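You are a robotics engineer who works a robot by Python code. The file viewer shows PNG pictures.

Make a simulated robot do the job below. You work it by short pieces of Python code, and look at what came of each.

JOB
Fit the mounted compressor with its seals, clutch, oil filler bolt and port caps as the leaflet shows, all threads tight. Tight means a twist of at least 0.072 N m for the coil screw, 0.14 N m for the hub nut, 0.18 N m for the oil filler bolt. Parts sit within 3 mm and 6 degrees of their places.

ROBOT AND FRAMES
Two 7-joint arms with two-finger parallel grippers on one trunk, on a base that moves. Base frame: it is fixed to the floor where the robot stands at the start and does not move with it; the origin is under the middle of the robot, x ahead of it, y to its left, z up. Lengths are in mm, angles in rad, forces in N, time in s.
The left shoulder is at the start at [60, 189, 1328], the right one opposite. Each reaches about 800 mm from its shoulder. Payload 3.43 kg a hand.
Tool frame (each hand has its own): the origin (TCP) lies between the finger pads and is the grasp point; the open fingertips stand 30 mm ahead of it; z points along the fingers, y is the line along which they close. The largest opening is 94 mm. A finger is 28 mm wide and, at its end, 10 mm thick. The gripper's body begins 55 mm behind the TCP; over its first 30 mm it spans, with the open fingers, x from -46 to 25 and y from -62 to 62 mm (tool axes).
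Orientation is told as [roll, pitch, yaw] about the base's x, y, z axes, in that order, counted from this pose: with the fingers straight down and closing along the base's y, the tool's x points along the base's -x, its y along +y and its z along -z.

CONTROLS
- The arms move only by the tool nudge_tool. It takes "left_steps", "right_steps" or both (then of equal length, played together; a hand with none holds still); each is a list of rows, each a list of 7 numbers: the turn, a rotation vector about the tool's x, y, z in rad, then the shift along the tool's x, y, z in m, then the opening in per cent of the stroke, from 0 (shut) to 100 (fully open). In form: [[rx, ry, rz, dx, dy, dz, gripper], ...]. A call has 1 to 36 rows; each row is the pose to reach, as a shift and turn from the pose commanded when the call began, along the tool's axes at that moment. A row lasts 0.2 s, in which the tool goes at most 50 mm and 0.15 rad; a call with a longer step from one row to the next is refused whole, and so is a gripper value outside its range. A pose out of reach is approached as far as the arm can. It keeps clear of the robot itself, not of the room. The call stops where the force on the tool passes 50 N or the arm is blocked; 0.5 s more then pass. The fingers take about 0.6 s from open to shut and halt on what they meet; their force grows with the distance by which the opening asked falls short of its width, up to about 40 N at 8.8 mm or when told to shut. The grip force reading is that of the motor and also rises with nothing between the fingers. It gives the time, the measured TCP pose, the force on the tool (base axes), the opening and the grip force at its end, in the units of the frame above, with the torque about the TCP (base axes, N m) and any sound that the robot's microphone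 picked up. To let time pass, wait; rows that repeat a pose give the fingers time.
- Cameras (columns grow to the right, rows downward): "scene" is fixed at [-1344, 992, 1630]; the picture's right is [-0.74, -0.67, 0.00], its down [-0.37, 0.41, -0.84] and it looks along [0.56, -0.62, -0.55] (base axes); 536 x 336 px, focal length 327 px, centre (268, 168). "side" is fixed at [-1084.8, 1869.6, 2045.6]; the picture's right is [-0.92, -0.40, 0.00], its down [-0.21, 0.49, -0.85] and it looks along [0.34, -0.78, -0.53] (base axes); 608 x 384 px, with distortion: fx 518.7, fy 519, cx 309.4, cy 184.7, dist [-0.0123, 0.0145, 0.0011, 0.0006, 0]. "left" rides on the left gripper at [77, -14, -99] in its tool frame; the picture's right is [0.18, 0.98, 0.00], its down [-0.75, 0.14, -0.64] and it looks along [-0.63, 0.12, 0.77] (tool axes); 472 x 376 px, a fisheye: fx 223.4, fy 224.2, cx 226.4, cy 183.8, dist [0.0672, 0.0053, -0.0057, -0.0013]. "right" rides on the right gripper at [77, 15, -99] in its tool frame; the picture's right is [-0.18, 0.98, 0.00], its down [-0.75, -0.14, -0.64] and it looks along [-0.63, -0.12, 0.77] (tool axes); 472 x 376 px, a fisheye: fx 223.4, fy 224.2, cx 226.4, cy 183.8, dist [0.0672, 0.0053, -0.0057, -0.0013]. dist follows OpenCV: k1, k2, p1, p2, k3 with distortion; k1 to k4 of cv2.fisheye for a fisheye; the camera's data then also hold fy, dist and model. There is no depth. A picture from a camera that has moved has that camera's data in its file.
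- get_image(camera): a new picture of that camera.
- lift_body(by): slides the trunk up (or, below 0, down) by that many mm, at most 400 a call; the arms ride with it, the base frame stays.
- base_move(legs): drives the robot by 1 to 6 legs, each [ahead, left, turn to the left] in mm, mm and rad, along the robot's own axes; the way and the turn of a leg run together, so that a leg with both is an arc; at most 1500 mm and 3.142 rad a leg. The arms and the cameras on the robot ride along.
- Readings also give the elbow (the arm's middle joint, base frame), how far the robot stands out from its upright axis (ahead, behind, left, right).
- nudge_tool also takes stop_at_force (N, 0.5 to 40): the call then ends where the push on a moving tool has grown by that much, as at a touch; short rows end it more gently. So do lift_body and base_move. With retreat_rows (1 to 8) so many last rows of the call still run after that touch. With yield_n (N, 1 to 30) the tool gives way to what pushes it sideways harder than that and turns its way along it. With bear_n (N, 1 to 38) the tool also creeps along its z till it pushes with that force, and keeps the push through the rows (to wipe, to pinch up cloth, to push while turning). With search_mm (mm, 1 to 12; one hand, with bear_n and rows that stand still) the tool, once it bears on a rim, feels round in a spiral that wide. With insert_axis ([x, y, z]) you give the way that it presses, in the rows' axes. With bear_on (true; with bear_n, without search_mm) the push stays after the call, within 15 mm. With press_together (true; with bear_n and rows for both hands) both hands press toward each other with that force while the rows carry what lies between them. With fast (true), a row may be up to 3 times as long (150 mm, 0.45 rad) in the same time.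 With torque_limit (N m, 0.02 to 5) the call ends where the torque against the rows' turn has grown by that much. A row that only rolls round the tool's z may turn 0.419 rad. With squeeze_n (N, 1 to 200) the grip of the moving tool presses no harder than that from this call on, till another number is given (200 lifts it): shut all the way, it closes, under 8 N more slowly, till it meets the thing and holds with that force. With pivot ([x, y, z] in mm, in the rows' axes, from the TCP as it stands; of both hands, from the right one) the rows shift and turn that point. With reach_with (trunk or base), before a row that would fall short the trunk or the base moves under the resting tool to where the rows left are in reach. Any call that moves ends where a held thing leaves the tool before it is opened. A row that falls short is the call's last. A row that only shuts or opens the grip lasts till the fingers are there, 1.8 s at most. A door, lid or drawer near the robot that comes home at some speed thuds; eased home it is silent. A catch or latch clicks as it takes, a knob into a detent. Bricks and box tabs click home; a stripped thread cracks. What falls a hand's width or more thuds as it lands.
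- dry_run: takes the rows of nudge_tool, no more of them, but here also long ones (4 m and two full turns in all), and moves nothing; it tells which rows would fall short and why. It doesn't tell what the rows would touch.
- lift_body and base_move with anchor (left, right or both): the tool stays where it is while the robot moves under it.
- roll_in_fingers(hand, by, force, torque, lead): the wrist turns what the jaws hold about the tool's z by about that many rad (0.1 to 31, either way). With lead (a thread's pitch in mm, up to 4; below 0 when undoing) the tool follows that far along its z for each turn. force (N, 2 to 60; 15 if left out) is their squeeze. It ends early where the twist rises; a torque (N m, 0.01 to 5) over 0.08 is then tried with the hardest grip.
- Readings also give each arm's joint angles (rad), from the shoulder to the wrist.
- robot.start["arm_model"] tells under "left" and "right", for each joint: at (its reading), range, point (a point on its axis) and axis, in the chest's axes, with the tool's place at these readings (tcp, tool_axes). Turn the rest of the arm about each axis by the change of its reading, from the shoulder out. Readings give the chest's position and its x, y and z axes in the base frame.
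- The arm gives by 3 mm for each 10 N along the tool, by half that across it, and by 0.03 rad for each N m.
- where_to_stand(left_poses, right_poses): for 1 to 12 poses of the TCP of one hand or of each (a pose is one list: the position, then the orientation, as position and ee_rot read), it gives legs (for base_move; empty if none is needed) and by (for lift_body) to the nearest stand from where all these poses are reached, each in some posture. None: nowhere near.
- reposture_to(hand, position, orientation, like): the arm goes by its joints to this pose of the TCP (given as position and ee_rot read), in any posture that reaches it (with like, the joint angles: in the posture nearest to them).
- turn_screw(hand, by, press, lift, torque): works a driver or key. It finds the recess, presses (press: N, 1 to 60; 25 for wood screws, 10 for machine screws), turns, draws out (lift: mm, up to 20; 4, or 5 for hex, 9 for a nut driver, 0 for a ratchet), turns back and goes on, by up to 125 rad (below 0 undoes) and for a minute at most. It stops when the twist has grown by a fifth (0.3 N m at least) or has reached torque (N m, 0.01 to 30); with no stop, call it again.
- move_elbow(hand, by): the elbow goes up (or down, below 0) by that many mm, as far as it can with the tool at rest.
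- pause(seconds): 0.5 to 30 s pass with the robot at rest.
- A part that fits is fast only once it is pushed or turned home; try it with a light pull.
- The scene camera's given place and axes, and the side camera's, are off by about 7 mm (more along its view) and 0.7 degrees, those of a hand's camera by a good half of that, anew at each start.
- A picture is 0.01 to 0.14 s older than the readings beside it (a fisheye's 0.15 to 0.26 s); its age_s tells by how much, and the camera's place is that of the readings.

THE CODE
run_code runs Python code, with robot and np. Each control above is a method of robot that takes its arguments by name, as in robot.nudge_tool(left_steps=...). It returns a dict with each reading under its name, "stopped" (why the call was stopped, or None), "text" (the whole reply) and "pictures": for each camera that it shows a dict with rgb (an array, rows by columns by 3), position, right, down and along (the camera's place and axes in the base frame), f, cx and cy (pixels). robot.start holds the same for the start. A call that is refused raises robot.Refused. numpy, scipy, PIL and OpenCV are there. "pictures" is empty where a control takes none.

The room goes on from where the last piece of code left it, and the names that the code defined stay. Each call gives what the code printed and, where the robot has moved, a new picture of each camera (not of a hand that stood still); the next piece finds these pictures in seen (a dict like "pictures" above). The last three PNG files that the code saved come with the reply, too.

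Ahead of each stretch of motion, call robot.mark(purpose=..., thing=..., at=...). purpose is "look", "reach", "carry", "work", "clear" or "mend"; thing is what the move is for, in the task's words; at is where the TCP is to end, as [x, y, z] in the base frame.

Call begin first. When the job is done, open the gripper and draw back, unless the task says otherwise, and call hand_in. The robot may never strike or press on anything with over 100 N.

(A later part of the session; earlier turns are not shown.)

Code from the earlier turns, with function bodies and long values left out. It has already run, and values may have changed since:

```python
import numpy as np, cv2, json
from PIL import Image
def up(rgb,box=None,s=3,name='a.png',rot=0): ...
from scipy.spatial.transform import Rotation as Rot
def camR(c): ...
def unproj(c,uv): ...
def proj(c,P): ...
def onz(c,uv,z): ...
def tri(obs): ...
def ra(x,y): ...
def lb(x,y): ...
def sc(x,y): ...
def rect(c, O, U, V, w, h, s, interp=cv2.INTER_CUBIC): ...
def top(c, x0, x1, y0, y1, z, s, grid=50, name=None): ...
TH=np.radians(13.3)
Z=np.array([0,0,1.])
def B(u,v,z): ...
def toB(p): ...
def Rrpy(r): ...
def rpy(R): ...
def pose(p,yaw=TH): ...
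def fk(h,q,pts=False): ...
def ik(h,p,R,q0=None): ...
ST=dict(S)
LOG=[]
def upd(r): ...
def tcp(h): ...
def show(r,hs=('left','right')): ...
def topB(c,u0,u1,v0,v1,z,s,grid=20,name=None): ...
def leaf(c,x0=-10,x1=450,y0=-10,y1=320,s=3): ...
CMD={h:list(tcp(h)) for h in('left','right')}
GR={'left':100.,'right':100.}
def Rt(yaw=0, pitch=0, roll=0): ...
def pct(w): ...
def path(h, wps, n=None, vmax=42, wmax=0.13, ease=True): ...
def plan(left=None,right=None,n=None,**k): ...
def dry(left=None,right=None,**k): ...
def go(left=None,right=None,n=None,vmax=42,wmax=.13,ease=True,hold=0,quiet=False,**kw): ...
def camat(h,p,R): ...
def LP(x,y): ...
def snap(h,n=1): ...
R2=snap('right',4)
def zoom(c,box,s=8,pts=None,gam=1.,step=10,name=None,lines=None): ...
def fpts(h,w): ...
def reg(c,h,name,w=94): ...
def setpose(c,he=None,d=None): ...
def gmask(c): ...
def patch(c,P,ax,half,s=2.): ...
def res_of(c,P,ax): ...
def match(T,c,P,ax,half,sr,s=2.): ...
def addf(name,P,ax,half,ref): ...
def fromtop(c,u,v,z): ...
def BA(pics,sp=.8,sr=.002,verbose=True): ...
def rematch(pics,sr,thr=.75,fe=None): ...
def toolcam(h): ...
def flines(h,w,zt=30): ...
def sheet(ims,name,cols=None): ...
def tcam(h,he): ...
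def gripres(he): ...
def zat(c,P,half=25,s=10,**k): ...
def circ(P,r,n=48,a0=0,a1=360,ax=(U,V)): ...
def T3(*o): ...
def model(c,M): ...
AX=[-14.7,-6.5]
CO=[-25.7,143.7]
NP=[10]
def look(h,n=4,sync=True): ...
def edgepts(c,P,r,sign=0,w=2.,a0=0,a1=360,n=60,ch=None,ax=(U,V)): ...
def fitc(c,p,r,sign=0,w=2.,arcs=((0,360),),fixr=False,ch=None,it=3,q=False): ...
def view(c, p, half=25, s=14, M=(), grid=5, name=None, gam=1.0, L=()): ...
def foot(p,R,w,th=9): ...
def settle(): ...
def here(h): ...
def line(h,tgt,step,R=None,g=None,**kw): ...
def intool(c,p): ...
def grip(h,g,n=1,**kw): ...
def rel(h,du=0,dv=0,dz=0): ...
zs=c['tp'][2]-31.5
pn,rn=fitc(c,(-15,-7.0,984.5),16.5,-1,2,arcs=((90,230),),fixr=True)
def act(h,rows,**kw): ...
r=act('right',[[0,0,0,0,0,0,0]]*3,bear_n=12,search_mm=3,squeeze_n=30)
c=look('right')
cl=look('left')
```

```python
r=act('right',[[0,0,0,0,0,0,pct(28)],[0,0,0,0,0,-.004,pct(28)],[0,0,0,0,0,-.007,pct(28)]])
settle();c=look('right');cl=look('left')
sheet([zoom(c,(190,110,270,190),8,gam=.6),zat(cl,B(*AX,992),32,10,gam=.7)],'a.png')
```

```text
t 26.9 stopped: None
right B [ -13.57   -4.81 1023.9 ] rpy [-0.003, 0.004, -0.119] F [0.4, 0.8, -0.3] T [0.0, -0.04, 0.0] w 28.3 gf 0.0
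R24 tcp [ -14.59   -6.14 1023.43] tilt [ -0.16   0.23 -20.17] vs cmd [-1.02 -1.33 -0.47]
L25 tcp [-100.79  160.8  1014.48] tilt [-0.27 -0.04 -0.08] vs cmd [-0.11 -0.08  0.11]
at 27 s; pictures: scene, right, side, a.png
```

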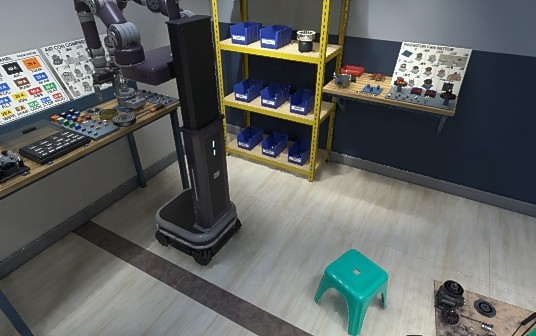

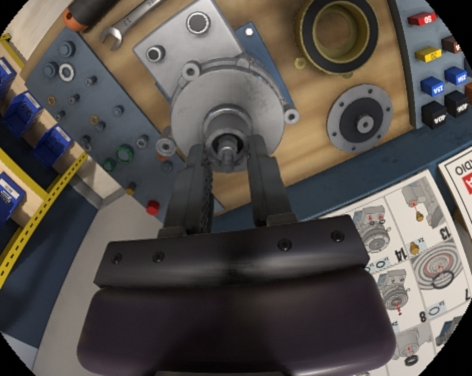

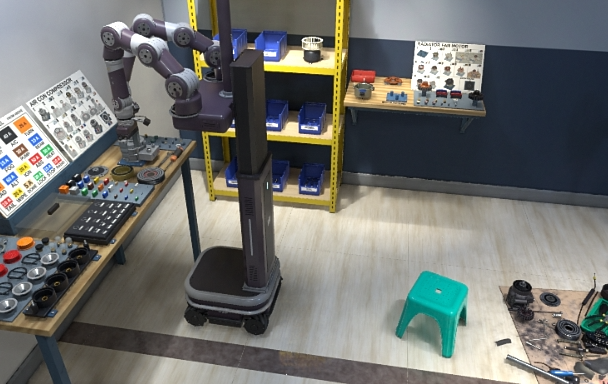

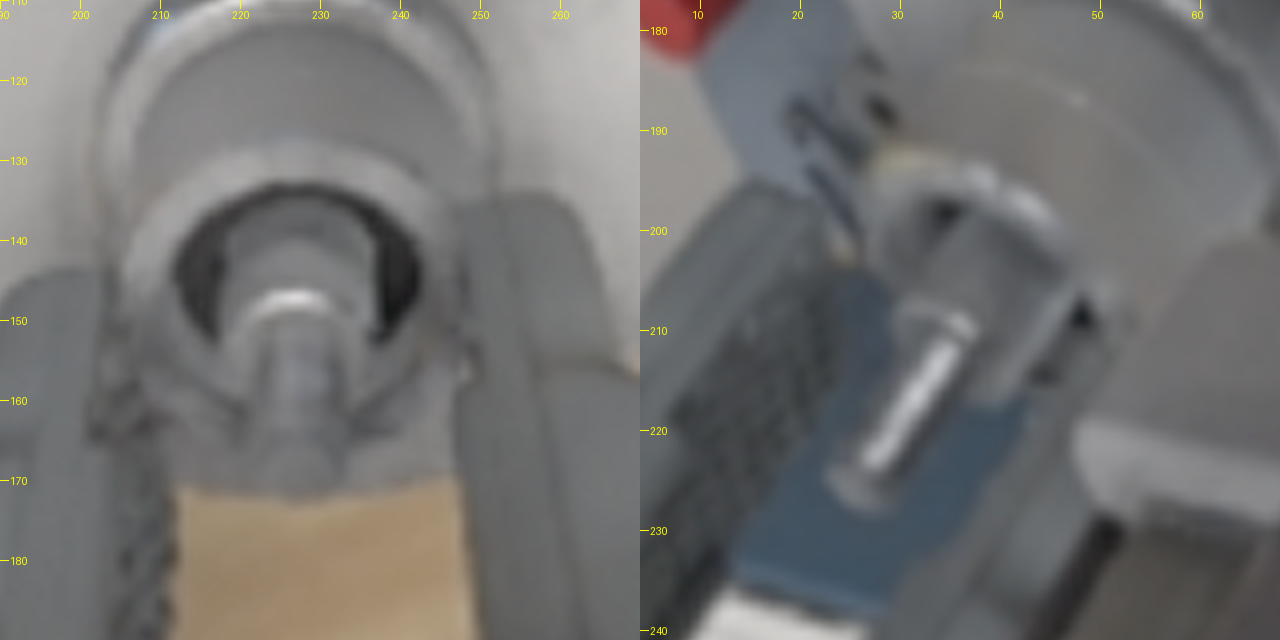

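```python
OB={'blue':(84,-135.5,12.5),'red':(81,-215.5,10.5),'bolt':(27.5,-216.5,7.5),'pcu':(27.5,-136.5,6.5),'nut':(-25,-137,7.5),'oL':(-25,-177,13),'oS':(-24.5,-216.5,10.5),'p1':(-77,-137,6.2),'p2':(-77,-177,6.2),'p3':(-77,-217,6.2),'s1':(-129.5,-137.3,4.5),'s2':(-129.5,-177.3,4.5),'s3':(-129.5,-217.3,4.5),'d1':(-182.5,-137.5,10),'d2':(-182.5,-177.5,10),'handle':(-193,-98,16)}
def clear(p,yaw,xo,d,w,skip=(),th=10,hw=14):
    # part at tool x = xo
    a=np.radians(yaw);ex=-np.array([np.cos(a),np.sin(a)]);ey=np.array([-np.sin(a),np.cos(a)]);o=np.array(p[:2])-xo*ex;m=(99,'')
    for k,(u,v,r) in OB.items():
        if k in skip: continue
        q=np.array([u,v])-o;x,y=abs(q@ex),abs(q@ey)
        dx=max(x-hw,0);dy=max(d/2-y,y-(w/2+th),0);m=min(m,(round(np.hypot(dx,dy)-r,1),k))
    return m
def table(p,d,w,xs=(-8,-4,0,4,8),ys=range(-90,91,10),**k):
    for y in ys: print(y,[clear(p,y,x,d,w,**k)[0] for x in xs])
print('felt');table((-163.5,-162.7),23.5,31)
```

```text
felt
-90 [np.float64(-6.8), np.float64(-5.2), np.float64(-9.2), np.float64(-10.0), np.float64(-10.0)]
-80 [np.float64(-4.7), np.float64(-8.7), np.float64(-10.0), np.float64(-10.0), np.float64(-10.0)]
-70 [np.float64(-8.6), np.float64(-10.0), np.float64(-10.0), np.float64(-10.0), np.float64(-10.0)]
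-60 [np.float64(-10.0), np.float64(-10.0), np.float64(-10.0), np.float64(-10.0), np.float64(-10.0)]
-50 [np.float64(-10.0), np.float64(-10.0), np.float64(-10.0), np.float64(-10.0), np.float64(-10.0)]
-40 [np.float64(-10.0), np.float64(-10.0), np.float64(-10.0), np.float64(-10.0), np.float64(-10.0)]
-30 [np.float64(-10.0), np.float64(-10.0), np.float64(-10.0), np.float64(-10.0), np.float64(-6.9)]
-20 [np.float64(-10.0), np.float64(-10.0), np.float64(-10.0), np.float64(-7.2), np.float64(-3.2)]
-10 [np.float64(-10.0), np.float64(-10.0), np.float64(-7.9), np.float64(-3.9), np.float64(0.1)]
0 [np.float64(-10.0), np.float64(-9.0), np.float64(-5.0), np.float64(-1.0), np.float64(3.0)]
10 [np.float64(-9.5), np.float64(-7.4), np.float64(-7.4), np.float64(-4.9), np.float64(-1.3)]
20 [np.float64(-5.6), np.float64(-5.3), np.float64(-5.3), np.float64(-5.3), np.float64(-4.3)]
30 [np.float64(-4.2), np.float64(-4.2), np.float64(-4.2), np.float64(-4.2), np.float64(-4.2)]
40 [np.float64(-4.0), np.float64(-4.0), np.float64(-4.0), np.float64(-4.0), np.float64(-4.0)]
50 [np.float64(-4.6), np.float64(-4.7), np.float64(-4.7), np.float64(-4.7), np.float64(-4.7)]
60 [np.float64(-7.3), np.float64(-5.8), np.float64(-6.4), np.float64(-6.4), np.float64(-6.4)]
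70 [np.float64(-10.0), np.float64(-7.6), np.float64(-6.7), np.float64(-9.0), np.float64(-9.0)]
80 [np.float64(-10.0), np.float64(-10.0), np.float64(-6.1), np.float64(-6.5), np.float64(-10.0)]
90 [np.float64(-10.0), np.float64(-10.0), np.float64(-9.2), np.float64(-5.2), np.float64(-6.8)]
at 27 s; pictures: none, as the robot has not moved
```

```python
robot.mark(purpose='reach',thing='felt ring',at=B(-156,-162.7,887).tolist())
r=go(right=[(rel('right',0,0,25),Rt(-20),pct(32)),(B(-70,-70,1040),Rt(-12)),(B(-150,-157,950),Rt(0)),(B(-156,-162.7,920),Rt(0)),(B(-156,-162.7,903),Rt(0))])
settle();c=look('right');Rd=c
p,r_=fitc(c,(-163.5,-162.7,860),7.3,1,2,arcs=((90,270),));p2,r2=fitc(c,(-163.5,-162.7,860),11.7,-1,2,arcs=((-90,90),))
view(c,(-160,-165,855),45,11,M=[(p,r_),(p2,r2)],grid=5,name='a.png',gam=.8,L=foot(c['tp']-Z*(c['tp'][2]-885),c['tR'],32,10))
```

```text
right meas-target [ 0.19  1.31 -2.3 ]
t 30.6 stopped: None
right B [-155.81 -161.39  900.7 ] rpy [0.005, -0.003, 0.233] F [-0.4, 0.0, -0.6] T [0.01, 0.02, -0.05] w 31.4 gf 0.2
R26 tcp [-154.38 -163.68  901.25] tilt [ 0.32 -0.1   0.14] vs cmd [ 1.62 -0.98 -1.75]
circle [-165.89 -162.3   860.  ] r 7.48 n 36 mad 0.08
circle [-165.74 -162.41  860.  ] r 11.44 n 36 mad 0.09
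at 31 s; pictures: scene, right, side, a.png
```

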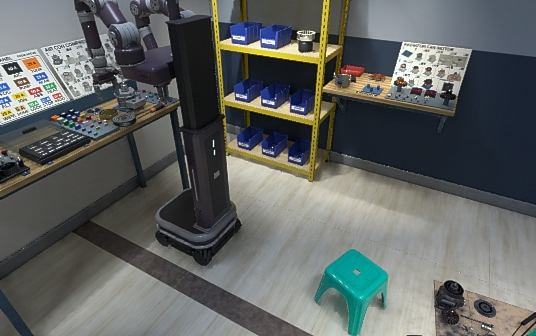

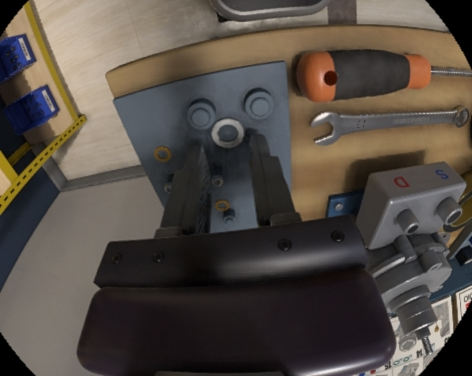

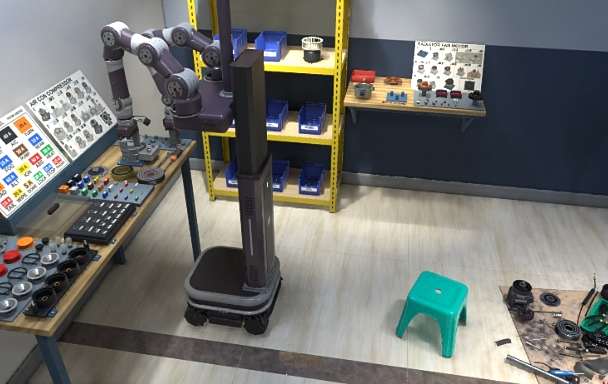

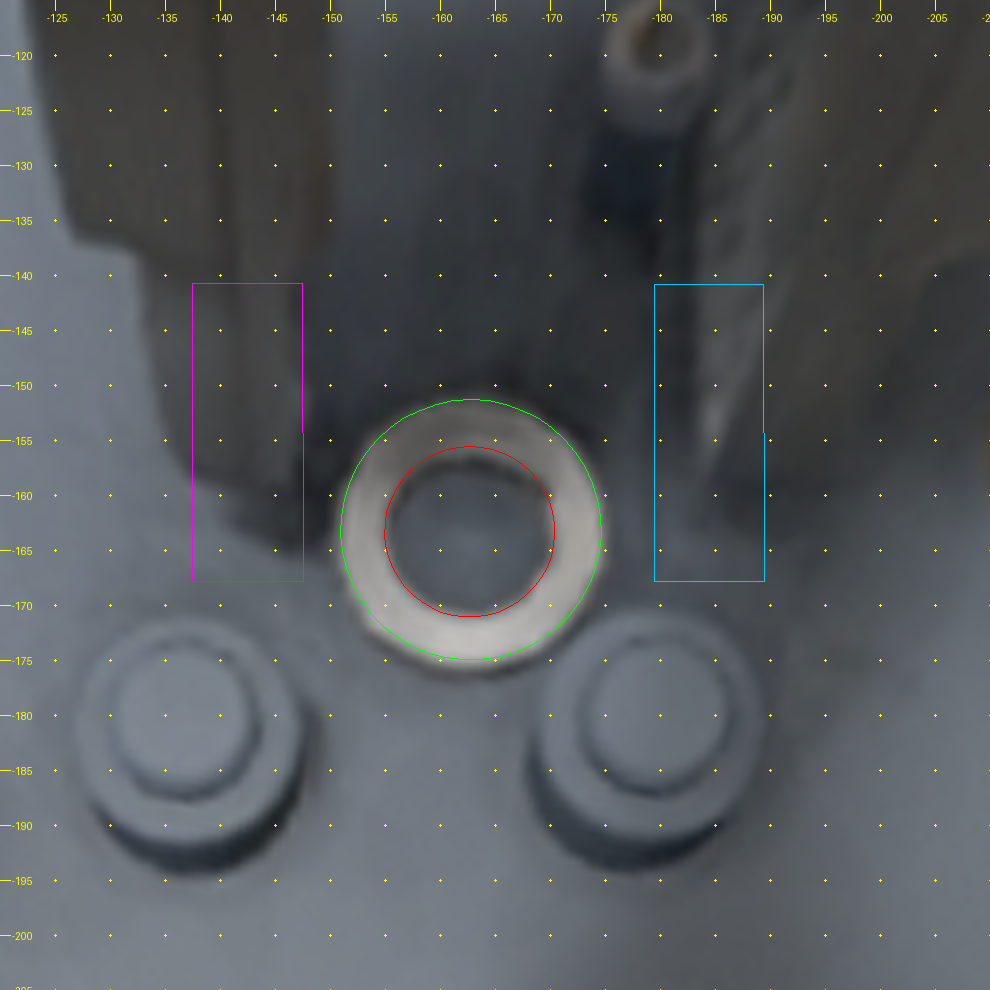

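```python
r=go(right=[(B(-157.3,-162.5,896),Rt(0)),(B(-157.3,-162.5,886.2),Rt(0))],n=4,ease=False,stop_at_force=3)
r=grip('right',0,squeeze_n=20)
c=look('right')
zoom(c,(180,100,280,180),10,gam=.7,name='a.png',lines=flines('right',ST['right_grip_width']+1,29.5))
```

```text
right meas-target [ 0.35 -0.67  1.1 ]
t 32.3 stopped: None
right B [-156.95 -163.17  887.3 ] rpy [-0.007, 0.002, 0.234] F [-0.8, 0.4, 1.3] T [0.01, -0.03, -0.01] w 31.4 gf 0.1
t 33.1 stopped: None
right B [-157.47 -161.92  888.6 ] rpy [-0.007, 0.003, 0.234] F [-0.8, 0.0, 0.0] T [0.01, 0.01, -0.02] w 23.1 gf 18.9
R27 tcp [-157.69 -162.78  887.54] tilt [-0.42  0.28  0.08] vs cmd [-0.39 -0.28  1.34]
at 33 s; pictures: scene, right, side, a.png
```

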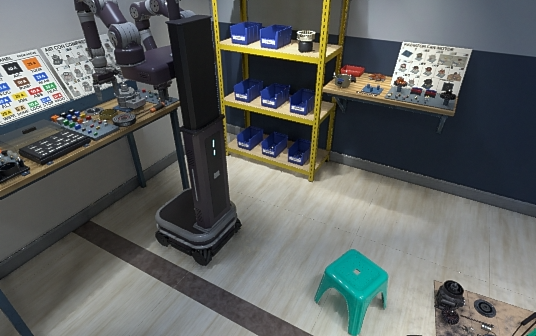

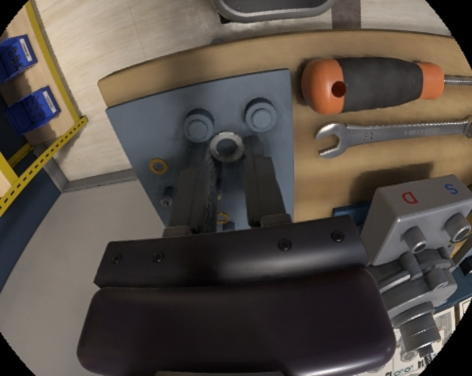

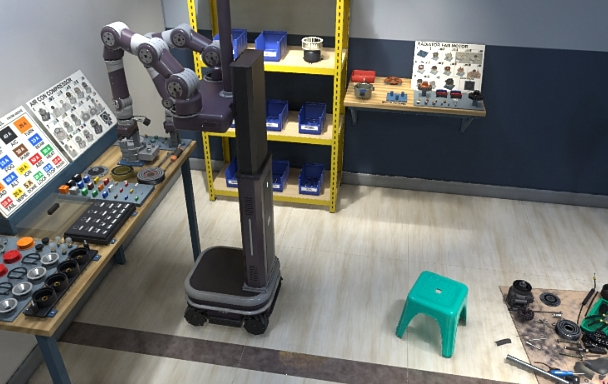

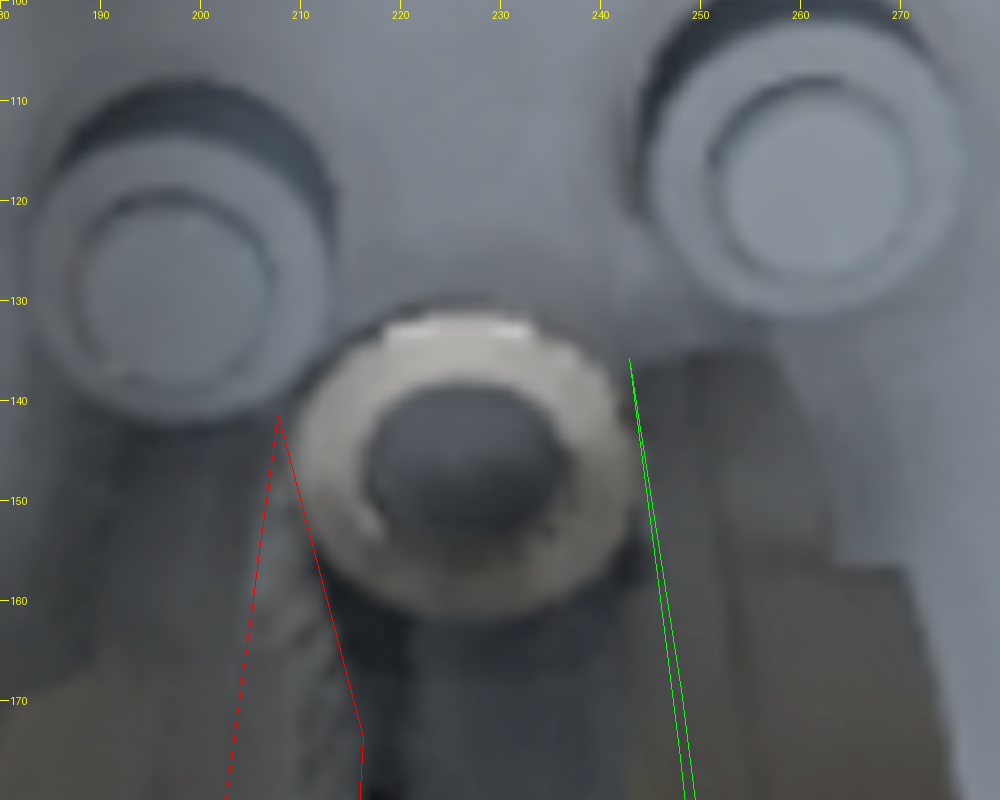

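```python
def look(h,n=3,sync=True,q=False):
    c=snap(h,n);NP[0]+=1;c['n']=NP[0];reg(c,h,h[0].upper()+str(NP[0]),ST[h+'_grip_width'])
    if sync:
        dR=Rot.from_matrix(c['tR']@CMD[h][1].T).as_rotvec()
        CMD[h]=[c['tp'].copy(),Rot.from_rotvec(.4*dR).as_matrix()@CMD[h][1]]
    if not q: print(c['name'],'tcp',toB(c['tp']),'tilt',np.degrees(rpy(Rot.from_euler('z',-TH).as_matrix()@c['tR'])),'vs cmd',toB(c['tp'])-toB(c['cmd'][0]))
    return c
AX=[-15.2,-6.9];ZR=985.5
robot.mark(purpose='carry',thing='felt ring',at=B(AX[0]+8,AX[1],1017).tolist())
r=go(right=[(rel('right',0,0,35),Rt(0)),(B(-110,-115,1020),Rt(0)),(B(-20,-22,1066),Rt(0)),(B(AX[0]+8,AX[1],1060),Rt(0)),(B(AX[0]+8,AX[1],1047),Rt(0))])
settle();c=look('right');cl=look('left',q=True)
zs=c['tp'][2]-32
pn,rn=fitc(c,(*AX,ZR),16.5,-1,2.5,arcs=((110,250),),fixr=True)
t=toB(c['tp'])
ps,rs=fitc(c,(t[0]-8,t[1],zs+3.7),7.4,1,2,arcs=((110,250),),fixr=True)
ps2,rs=fitc(c,(t[0]-8,t[1],zs+3.7),11.5,0,2,arcs=((-50,50),),fixr=True)
sheet([zoom(c,(190,100,270,180),8,gam=.7,lines=model(c,[(pn,16.5),(ps,7.4),(ps2,11.5)])),zat(cl,B(*AX,1005),32,10,gam=.7)],'a.png')
```

```text
right meas-target [ 0.19 -0.59  3.8 ]
t 36.0 stopped: None
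right B [  -7.01   -7.49 1050.8 ] rpy [-0.003, -0.002, 0.224] F [-0.9, 0.0, 0.6] T [-0.01, 0.0, 0.0] w 23.1 gf 18.0
R28 tcp [  -6.86   -7.55 1050.62] tilt [-0.17 -0.05 -0.43] vs cmd [ 0.34 -0.65  3.62]
circle [-15.09  -6.31 985.5 ] r 16.50 n 28 mad 0.08
circle [ -14.73   -7.94 1022.32] r 7.40 n 28 mad 0.10
circle [ -14.     -7.67 1022.32] r 11.50 n 20 mad 0.12
at 37 s; pictures: scene, right, side, a.png
```

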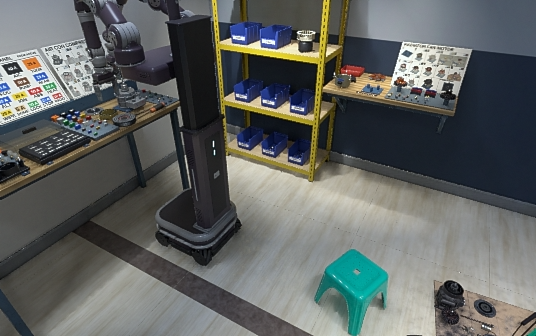

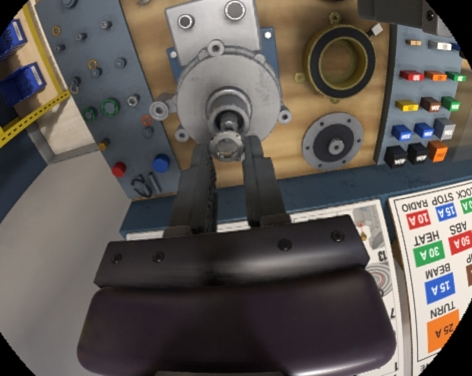

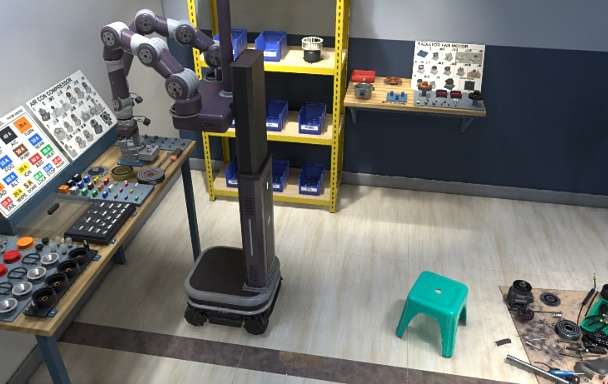

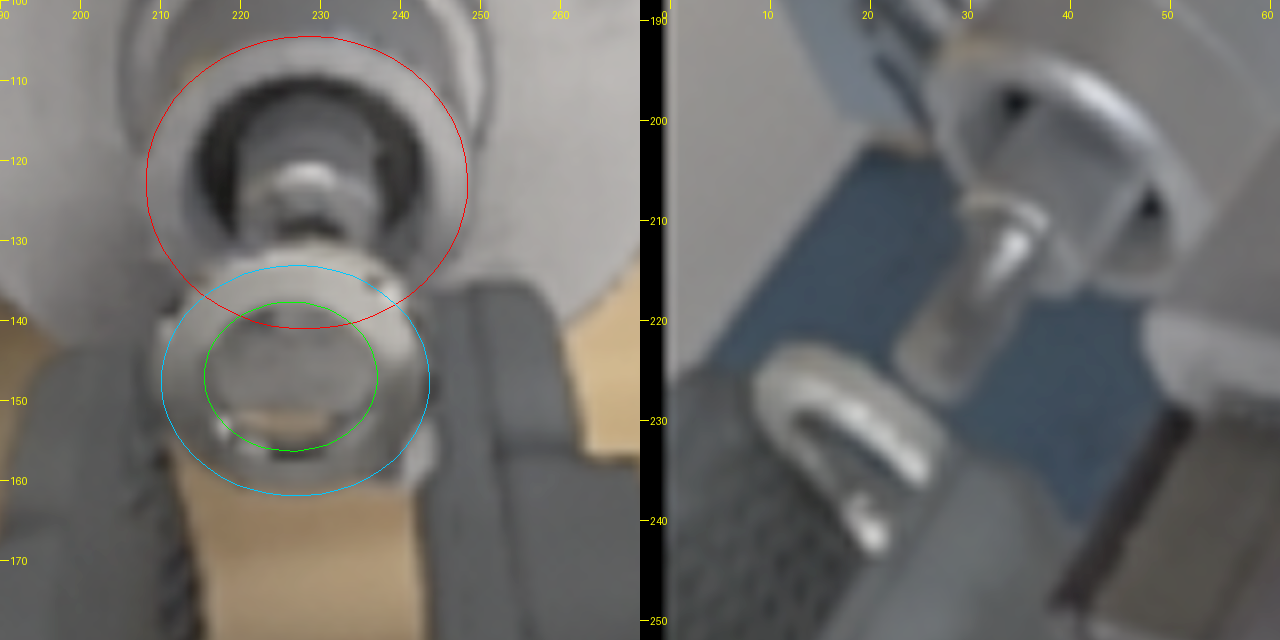

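```python
r=go(right=[(rel('right',-.6,1.1,-4),Rt(0)),(rel('right',-.6,1.1,-21.5),Rt(0))],n=4,ease=False,stop_at_force=3)
settle();c=look('right');cl=look('left',q=True)
zs=c['tp'][2]-32
pn,rn=fitc(c,(*AX,ZR),16.5,-1,2.5,arcs=((110,250),),fixr=True)
t=toB(c['tp'])
ps=toB(c['tp']+c['tR']@[7.5,-.1,28.3]);print(ps)
sheet([zoom(c,(190,100,270,180),8,gam=.7,lines=model(c,[(pn,16.5),(ps,7.4),(ps,11.5),((*pn[:2],1011),4)])),zat(cl,B(*AX,1000),32,10,gam=.7)],'a.png')
```

```text
right meas-target [-0.44  0.4  -1.72]
t 37.7 stopped: None
right B [  -7.9    -6.04 1027.4 ] rpy [0.002, -0.009, 0.235] F [-0.2, -0.1, -0.2] T [-0.04, -0.04, 0.0] w 23.1 gf 18.3
R30 tcp [  -9.85   -7.09 1026.56] tilt [ 0.09 -0.36  0.02] vs cmd [-2.39 -0.64 -2.56]
circle [-17.35  -6.26 985.5 ] r 16.50 n 28 mad 0.06
[-17.17  -7.15 998.21]
at 38 s; pictures: scene, right, side, a.png
```

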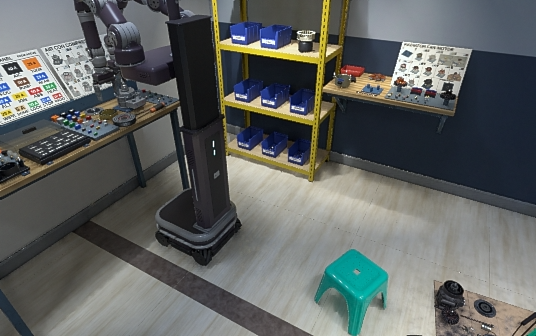

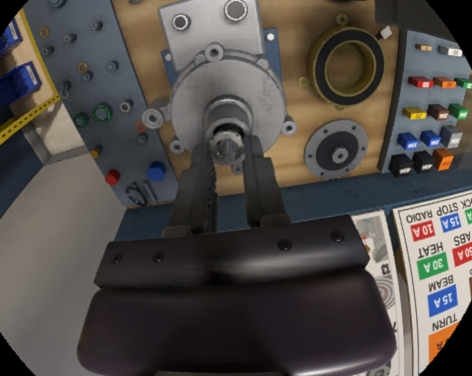

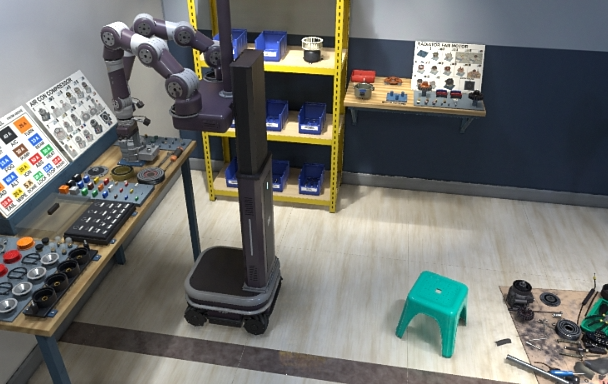

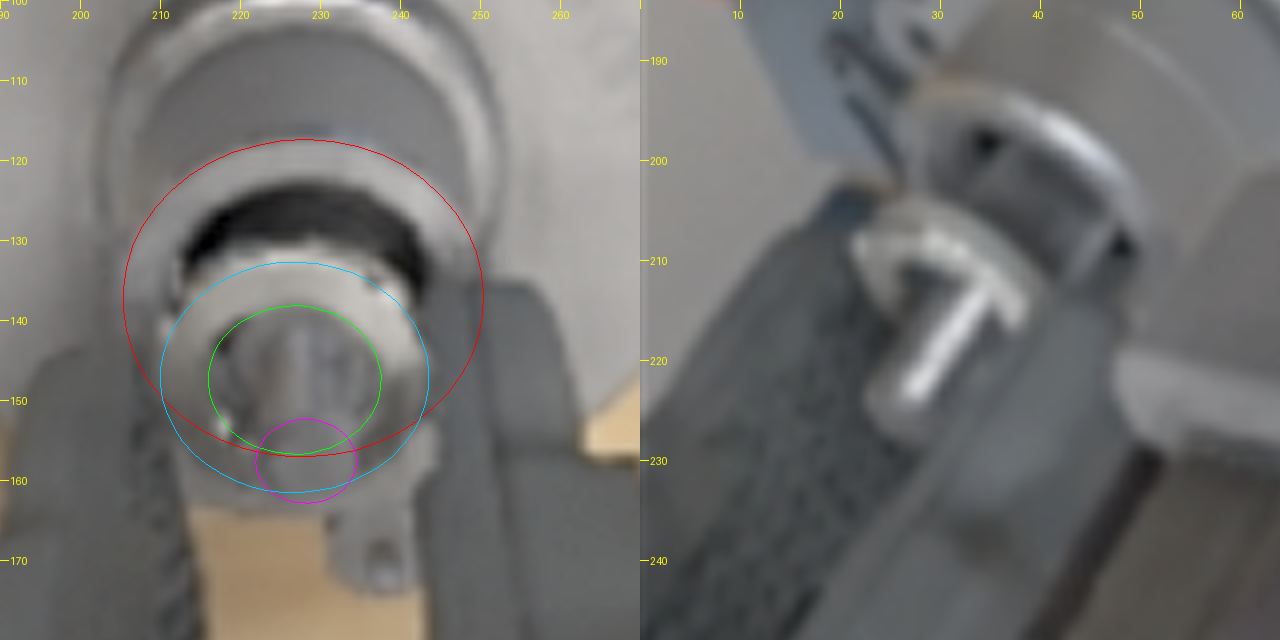

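```python
robot.mark(purpose='work',thing='felt ring',at=B(AX[0]+8,AX[1],1016).tolist())
r=go(right=[(rel('right',0.2,.9,-.3),None),(rel('right',0.2,.9,-12),None)],n=8,ease=False,stop_at_force=3)
c=look('right');cl=look('left',q=True)
sheet([zoom(c,(190,100,270,180),8,gam=.7),zat(cl,B(*AX,1000),32,10,gam=.7)],'a.png')
```

```text
t 39.5 stopped: stopped in row 4 (right hand): the force on the tool changed by as much as was asked; the commanded pose now lies on the row's line, as far along as the tool got
right B [  -6.22   -4.59 1026.  ] rpy [0.002, -0.009, 0.235] F [-0.2, 1.0, -0.3] T [0.02, 0.01, 0.0] w 23.1 gf 18.1
R32 tcp [  -6.76   -6.26 1026.45] tilt [ 0.12 -0.43  0.04] vs cmd [-0.54 -1.67  0.45]
at 40 s; pictures: scene, side, a.png
```

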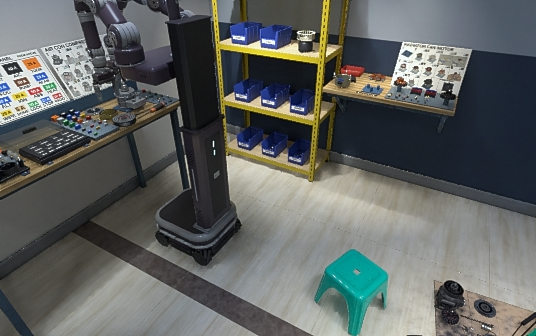

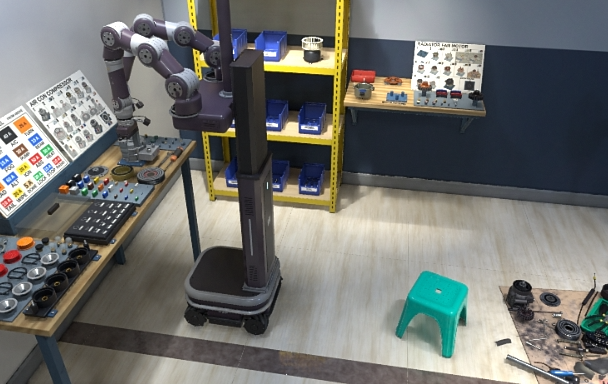

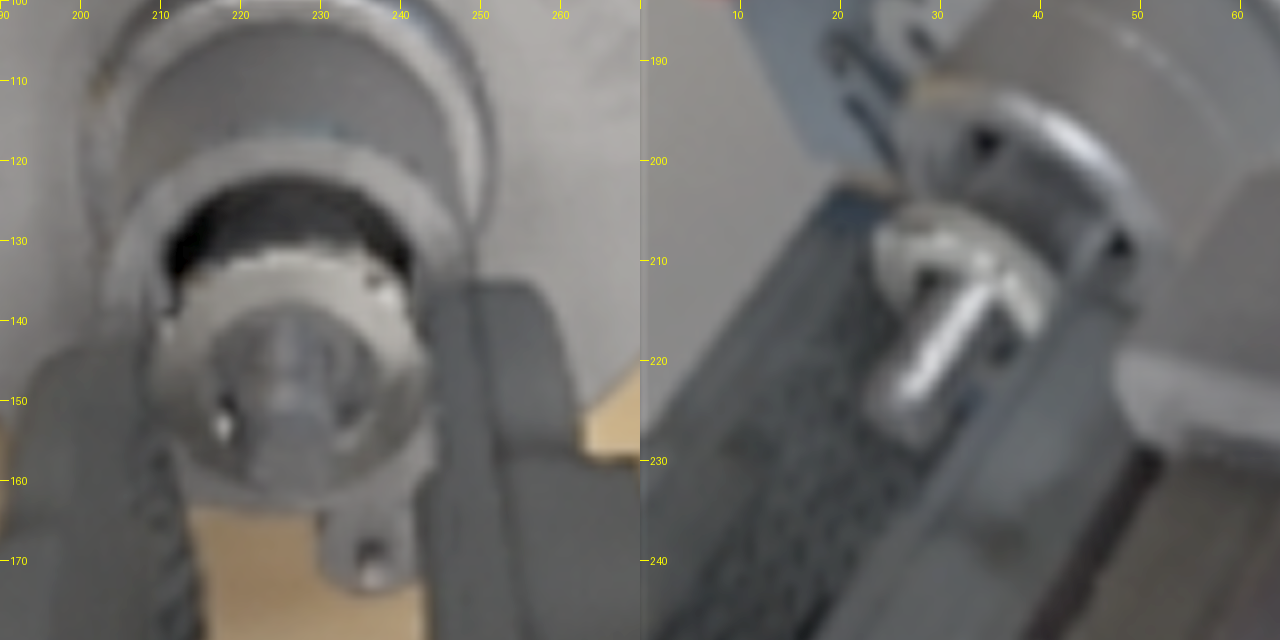

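```python
r=act('right',[[0,0,0,0,0,0,0]]*3,bear_n=7,search_mm=2.5,squeeze_n=30)
c=look('right');cl=look('left',q=True)
sheet([zoom(c,(190,100,270,180),8,gam=.7),zat(cl,B(*AX,995),32,10,gam=.7)],'a.png')
```

```text
t 42.2 stopped: stopped in row 3 (right hand): it sank and bears again, or is held from two sides; the commanded pose is now the measured one
right B [  -6.02   -5.05 1015.6 ] rpy [-0.004, 0.01, 0.235] F [-1.8, -0.5, 0.1] T [-0.04, 0.02, 0.02] w 22.8 gf 30.9
  > the right tool went since the first touch: [0.6, -0.1, -8.9]
R34 tcp [  -6.92   -5.87 1015.92] tilt [-0.32  0.65  0.13] vs cmd [-0.9  -0.82  0.32]
at 42 s; pictures: scene, right, side, a.png
```

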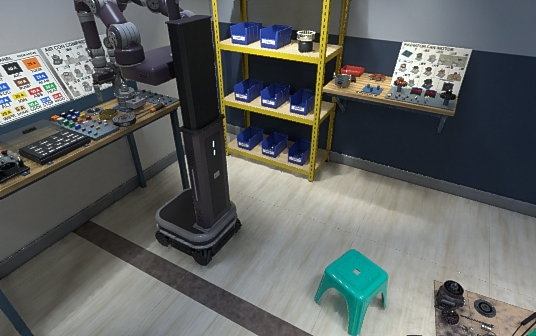

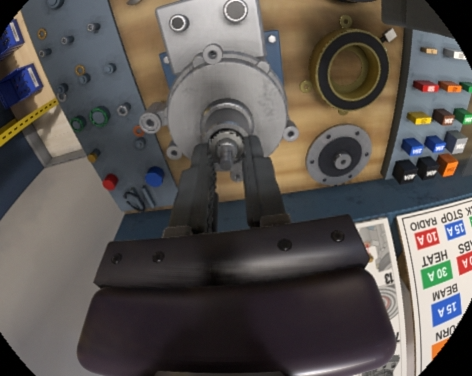

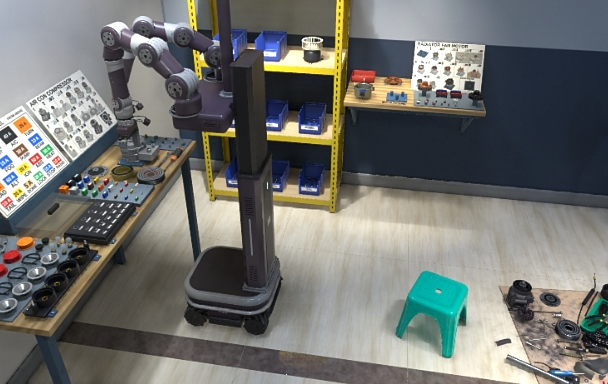

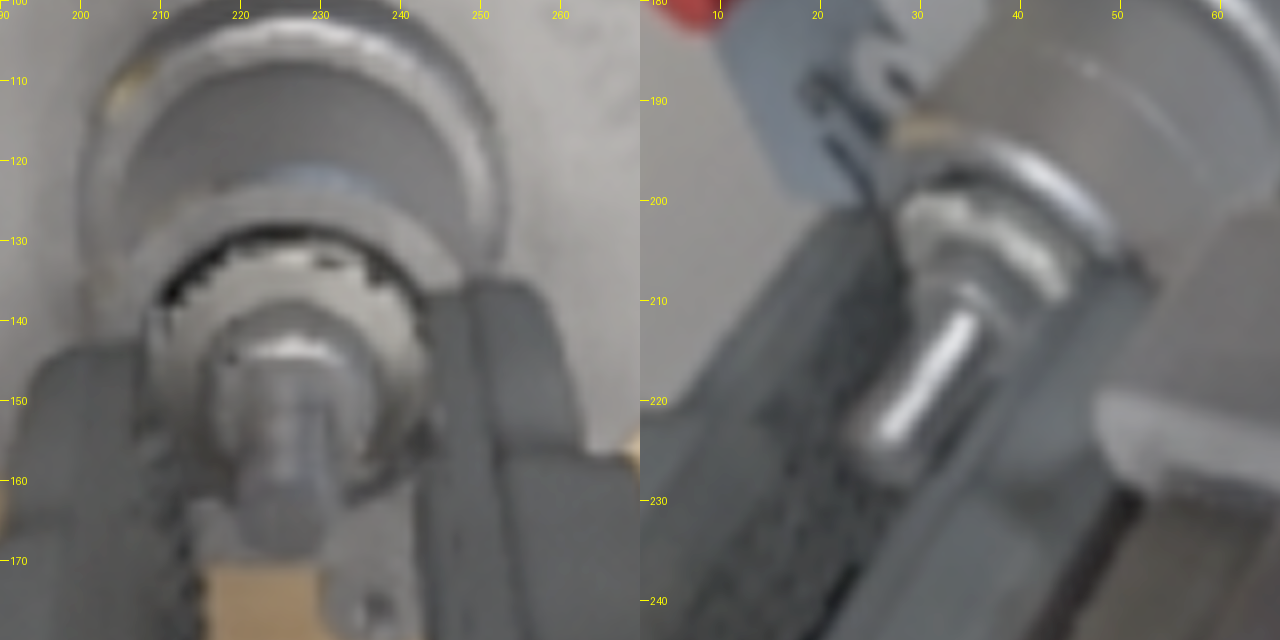

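```python
robot.mark(purpose='clear',thing='felt ring',at=rel('right',0,0,32).tolist())
r=act('right',[[0,0,0,0,0,0,pct(29)],[0,0,0,0,0,-.008,pct(32)],[0,0,0,0,0,-.022,pct(32)],[0,0,0,0,0,-.032,pct(32)]])
settle();c=look('right');cl=look('left',q=True)
sheet([zoom(c,(190,85,270,165),8,gam=.7),zat(cl,B(*AX,992),32,10,gam=.7)],'a.png')
```

```text
t 43.7 stopped: None
right B [  -8.38   -2.85 1048.9 ] rpy [-0.004, 0.01, 0.235] F [-0.3, -0.1, 0.0] T [0.0, 0.02, 0.0] w 31.6 gf 0.0
R36 tcp [  -8.27   -3.75 1048.64] tilt [-0.29  0.7   0.08] vs cmd [ 0.11 -0.9  -0.26]
at 44 s; pictures: scene, right, side, a.png
```

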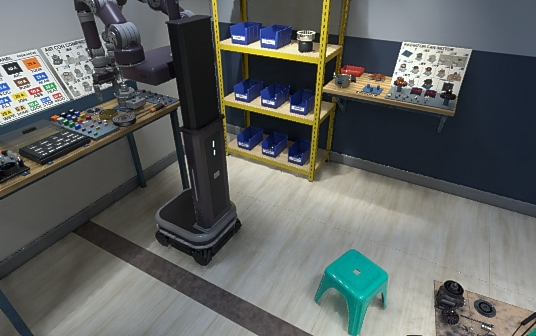

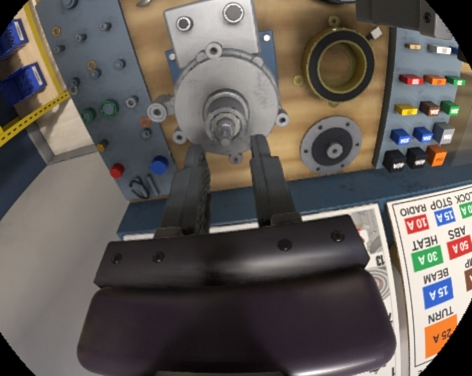

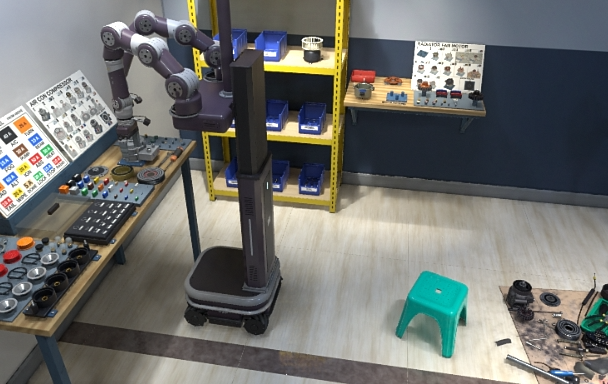

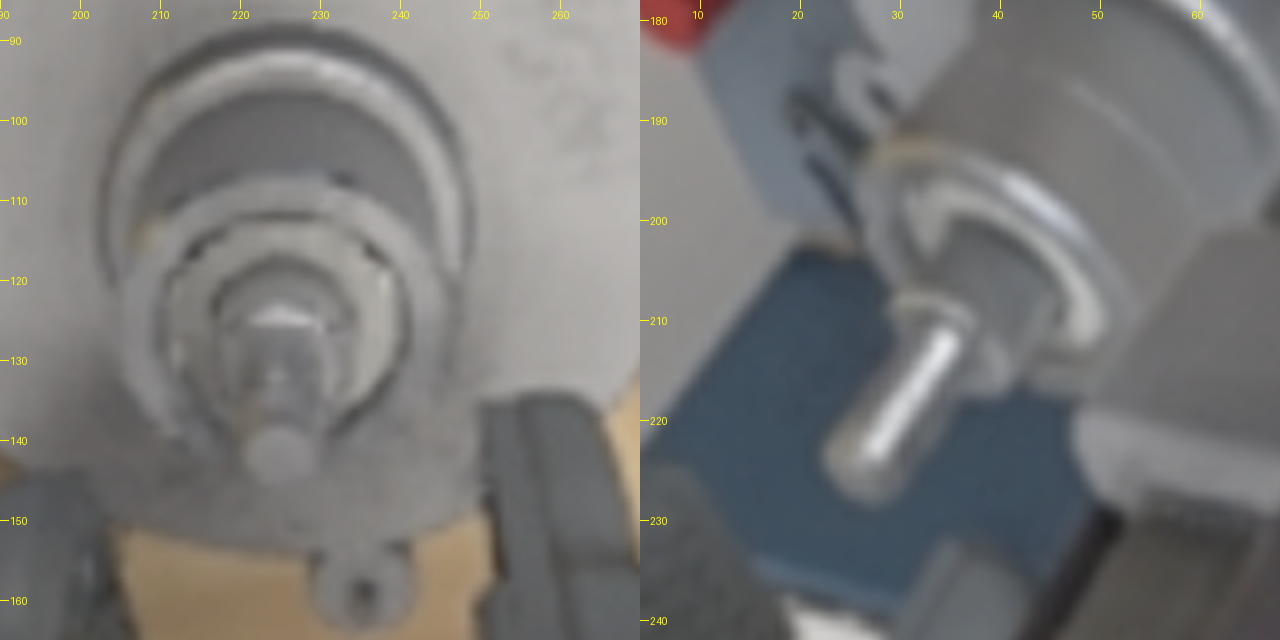

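```python
def onx(h,uv,x):
    t=toolcam(h);d=unproj(t,uv);return t['position']+d*((x-t['position'][0])/d[:,0])[:,None]
for x in(13.3,15):
    print(onx('right',[(295.6,129.2),(305,127.5),(310,130.5),(314,137),(320.5,148),(331,149),(345,173),(361,200)],x)-[0,47.2,0])
    print(onx('right',[(159.8,151.3),(151,153),(146,159),(139.5,174.5),(130,180),(118,208),(106,232)],x)+[0,47.2,0])
# left hand as seen from the right camera, and side view
Image.fromarray(rect(dict(R2,**{k:toolcam('right')[k] for k in('position','right','down','along')}),[14,-80,-60],[0,1,0],[0,0,1],160,100,7)).save('a.png')
up(seen['right']['rgb'],(280,0,472,200),5,'b.png')
```

```text
[[ 13.3    0.67  29.69]
 [ 13.3    7.47  30.41]
 [ 13.3    9.44  25.43]
 [ 13.3    9.28  16.53]
 [ 13.3    8.97   3.37]
 [ 13.3   14.61   0.98]
 [ 13.3   13.67 -21.43]
 [ 13.3   13.5  -40.72]]
[[ 13.3   -0.43  29.43]
 [ 13.3   -7.46  29.48]
 [ 13.3   -9.27  22.3 ]
 [ 13.3   -8.42   4.48]
 [ 13.3  -13.95   0.21]
 [ 13.3  -12.87 -24.35]
 [ 13.3  -13.76 -41.05]]
[[ 15.    -0.13  26.54]
 [ 15.     6.51  27.24]
 [ 15.     8.43  22.38]
 [ 15.     8.27  13.7 ]
 [ 15.     7.97   0.84]
 [ 15.    13.48  -1.5 ]
 [ 15.    12.56 -23.37]
 [ 15.    12.4  -42.21]]
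[[ 15.     1.02  26.29]
 [ 15.    -5.84  26.33]
 [ 15.    -7.61  19.32]
 [ 15.    -6.78   1.92]
 [ 15.   -12.18  -2.24]
 [ 15.   -11.13 -26.22]
 [ 15.   -11.99 -42.53]]
at 44 s; pictures: a.png, b.png
```

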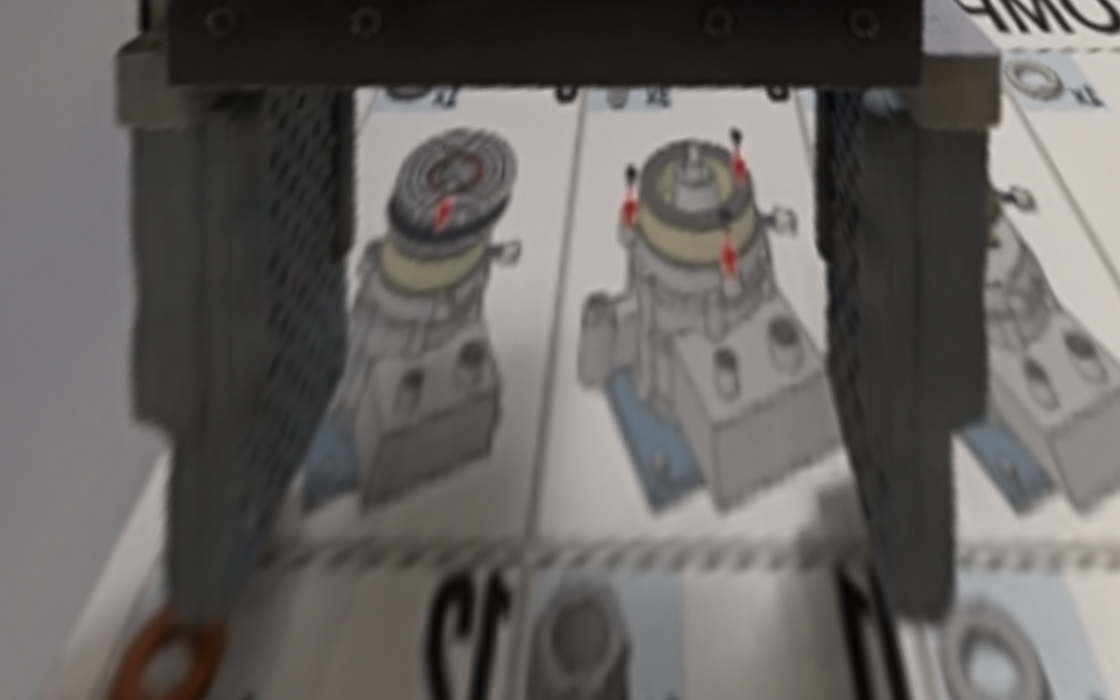

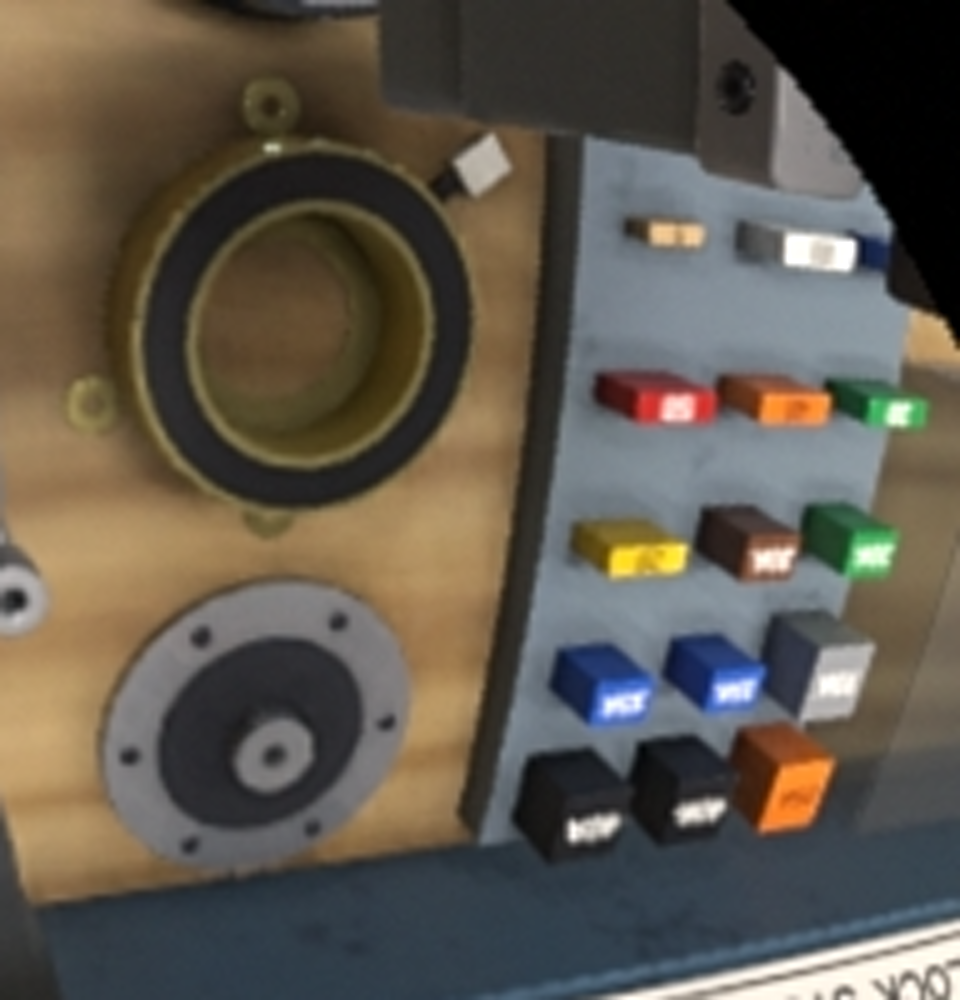

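```python
ZR=985.7
robot.mark(purpose='reach',thing='coil',at=B(CO[0],CO[1]+38.5,890).tolist())
r=go(left=[(B(-35,180,950),Rt(0),pct(36)),(B(CO[0],CO[1]+38.5,930),Rt(0),pct(32)),(B(CO[0],CO[1]+38.5,913),Rt(0))],right=[(B(-40,-80,1048),Rt(0)),(B(-85,-155,1000),Rt(0))])
settle();c=look('left');Lk=c
p,r_=fitc(c,(*CO,873),46.3,0,2.5,arcs=((-150,-30),(150,210)));p2,r2=fitc(c,(*CO,873),35,0,1.5,arcs=((-180,0),))
pf,_=fitc(c,(-82,143.3,849),2.5,0,2);pr,_=fitc(c,(-6.3,90.4,849),6.3,0,2.5,arcs=((180,360),))
view(c,(-25,150,873),75,7,M=[(p,r_),(p2,r2),(pf,2.5),(pr,6.3)],grid=10,name='a.png',gam=.8,L=foot(c['tp']-Z*(c['tp'][2]-903),c['tR'],32,10))
```

```text
left meas-target [ 0.4  -0.61 -1.1 ]
right meas-target [ 3.82  0.22 -2.3 ]
t 46.5 stopped: None
left B [-25.3  181.59 911.9 ] rpy [0.0, -0.001, 0.232] F [-0.3, 0.3, 0.8] T [-0.01, 0.02, 0.0] w 32.0 gf 0.0
right B [ -81.18 -154.78  997.7 ] rpy [0.006, -0.006, 0.234] F [0.6, 0.1, -0.4] T [-0.04, 0.04, -0.02] w 31.6 gf 0.0
L38 tcp [-25.64 180.63 911.83] tilt [ 0.11  0.07 -0.08] vs cmd [ 0.06 -1.57 -1.17]
circle [-26.44 143.91 873.  ] r 46.87 n 36 mad 0.06
circle [-26.58 143.82 873.  ] r 34.84 n 36 mad 0.02
circle [-83.63 143.56 849.  ] r 2.95 n 72 mad 0.02
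circle [ -8.21 112.44 849.  ] r 28.42 n 35 mad 0.06
at 47 s; pictures: scene, right, left, side, a.png
```

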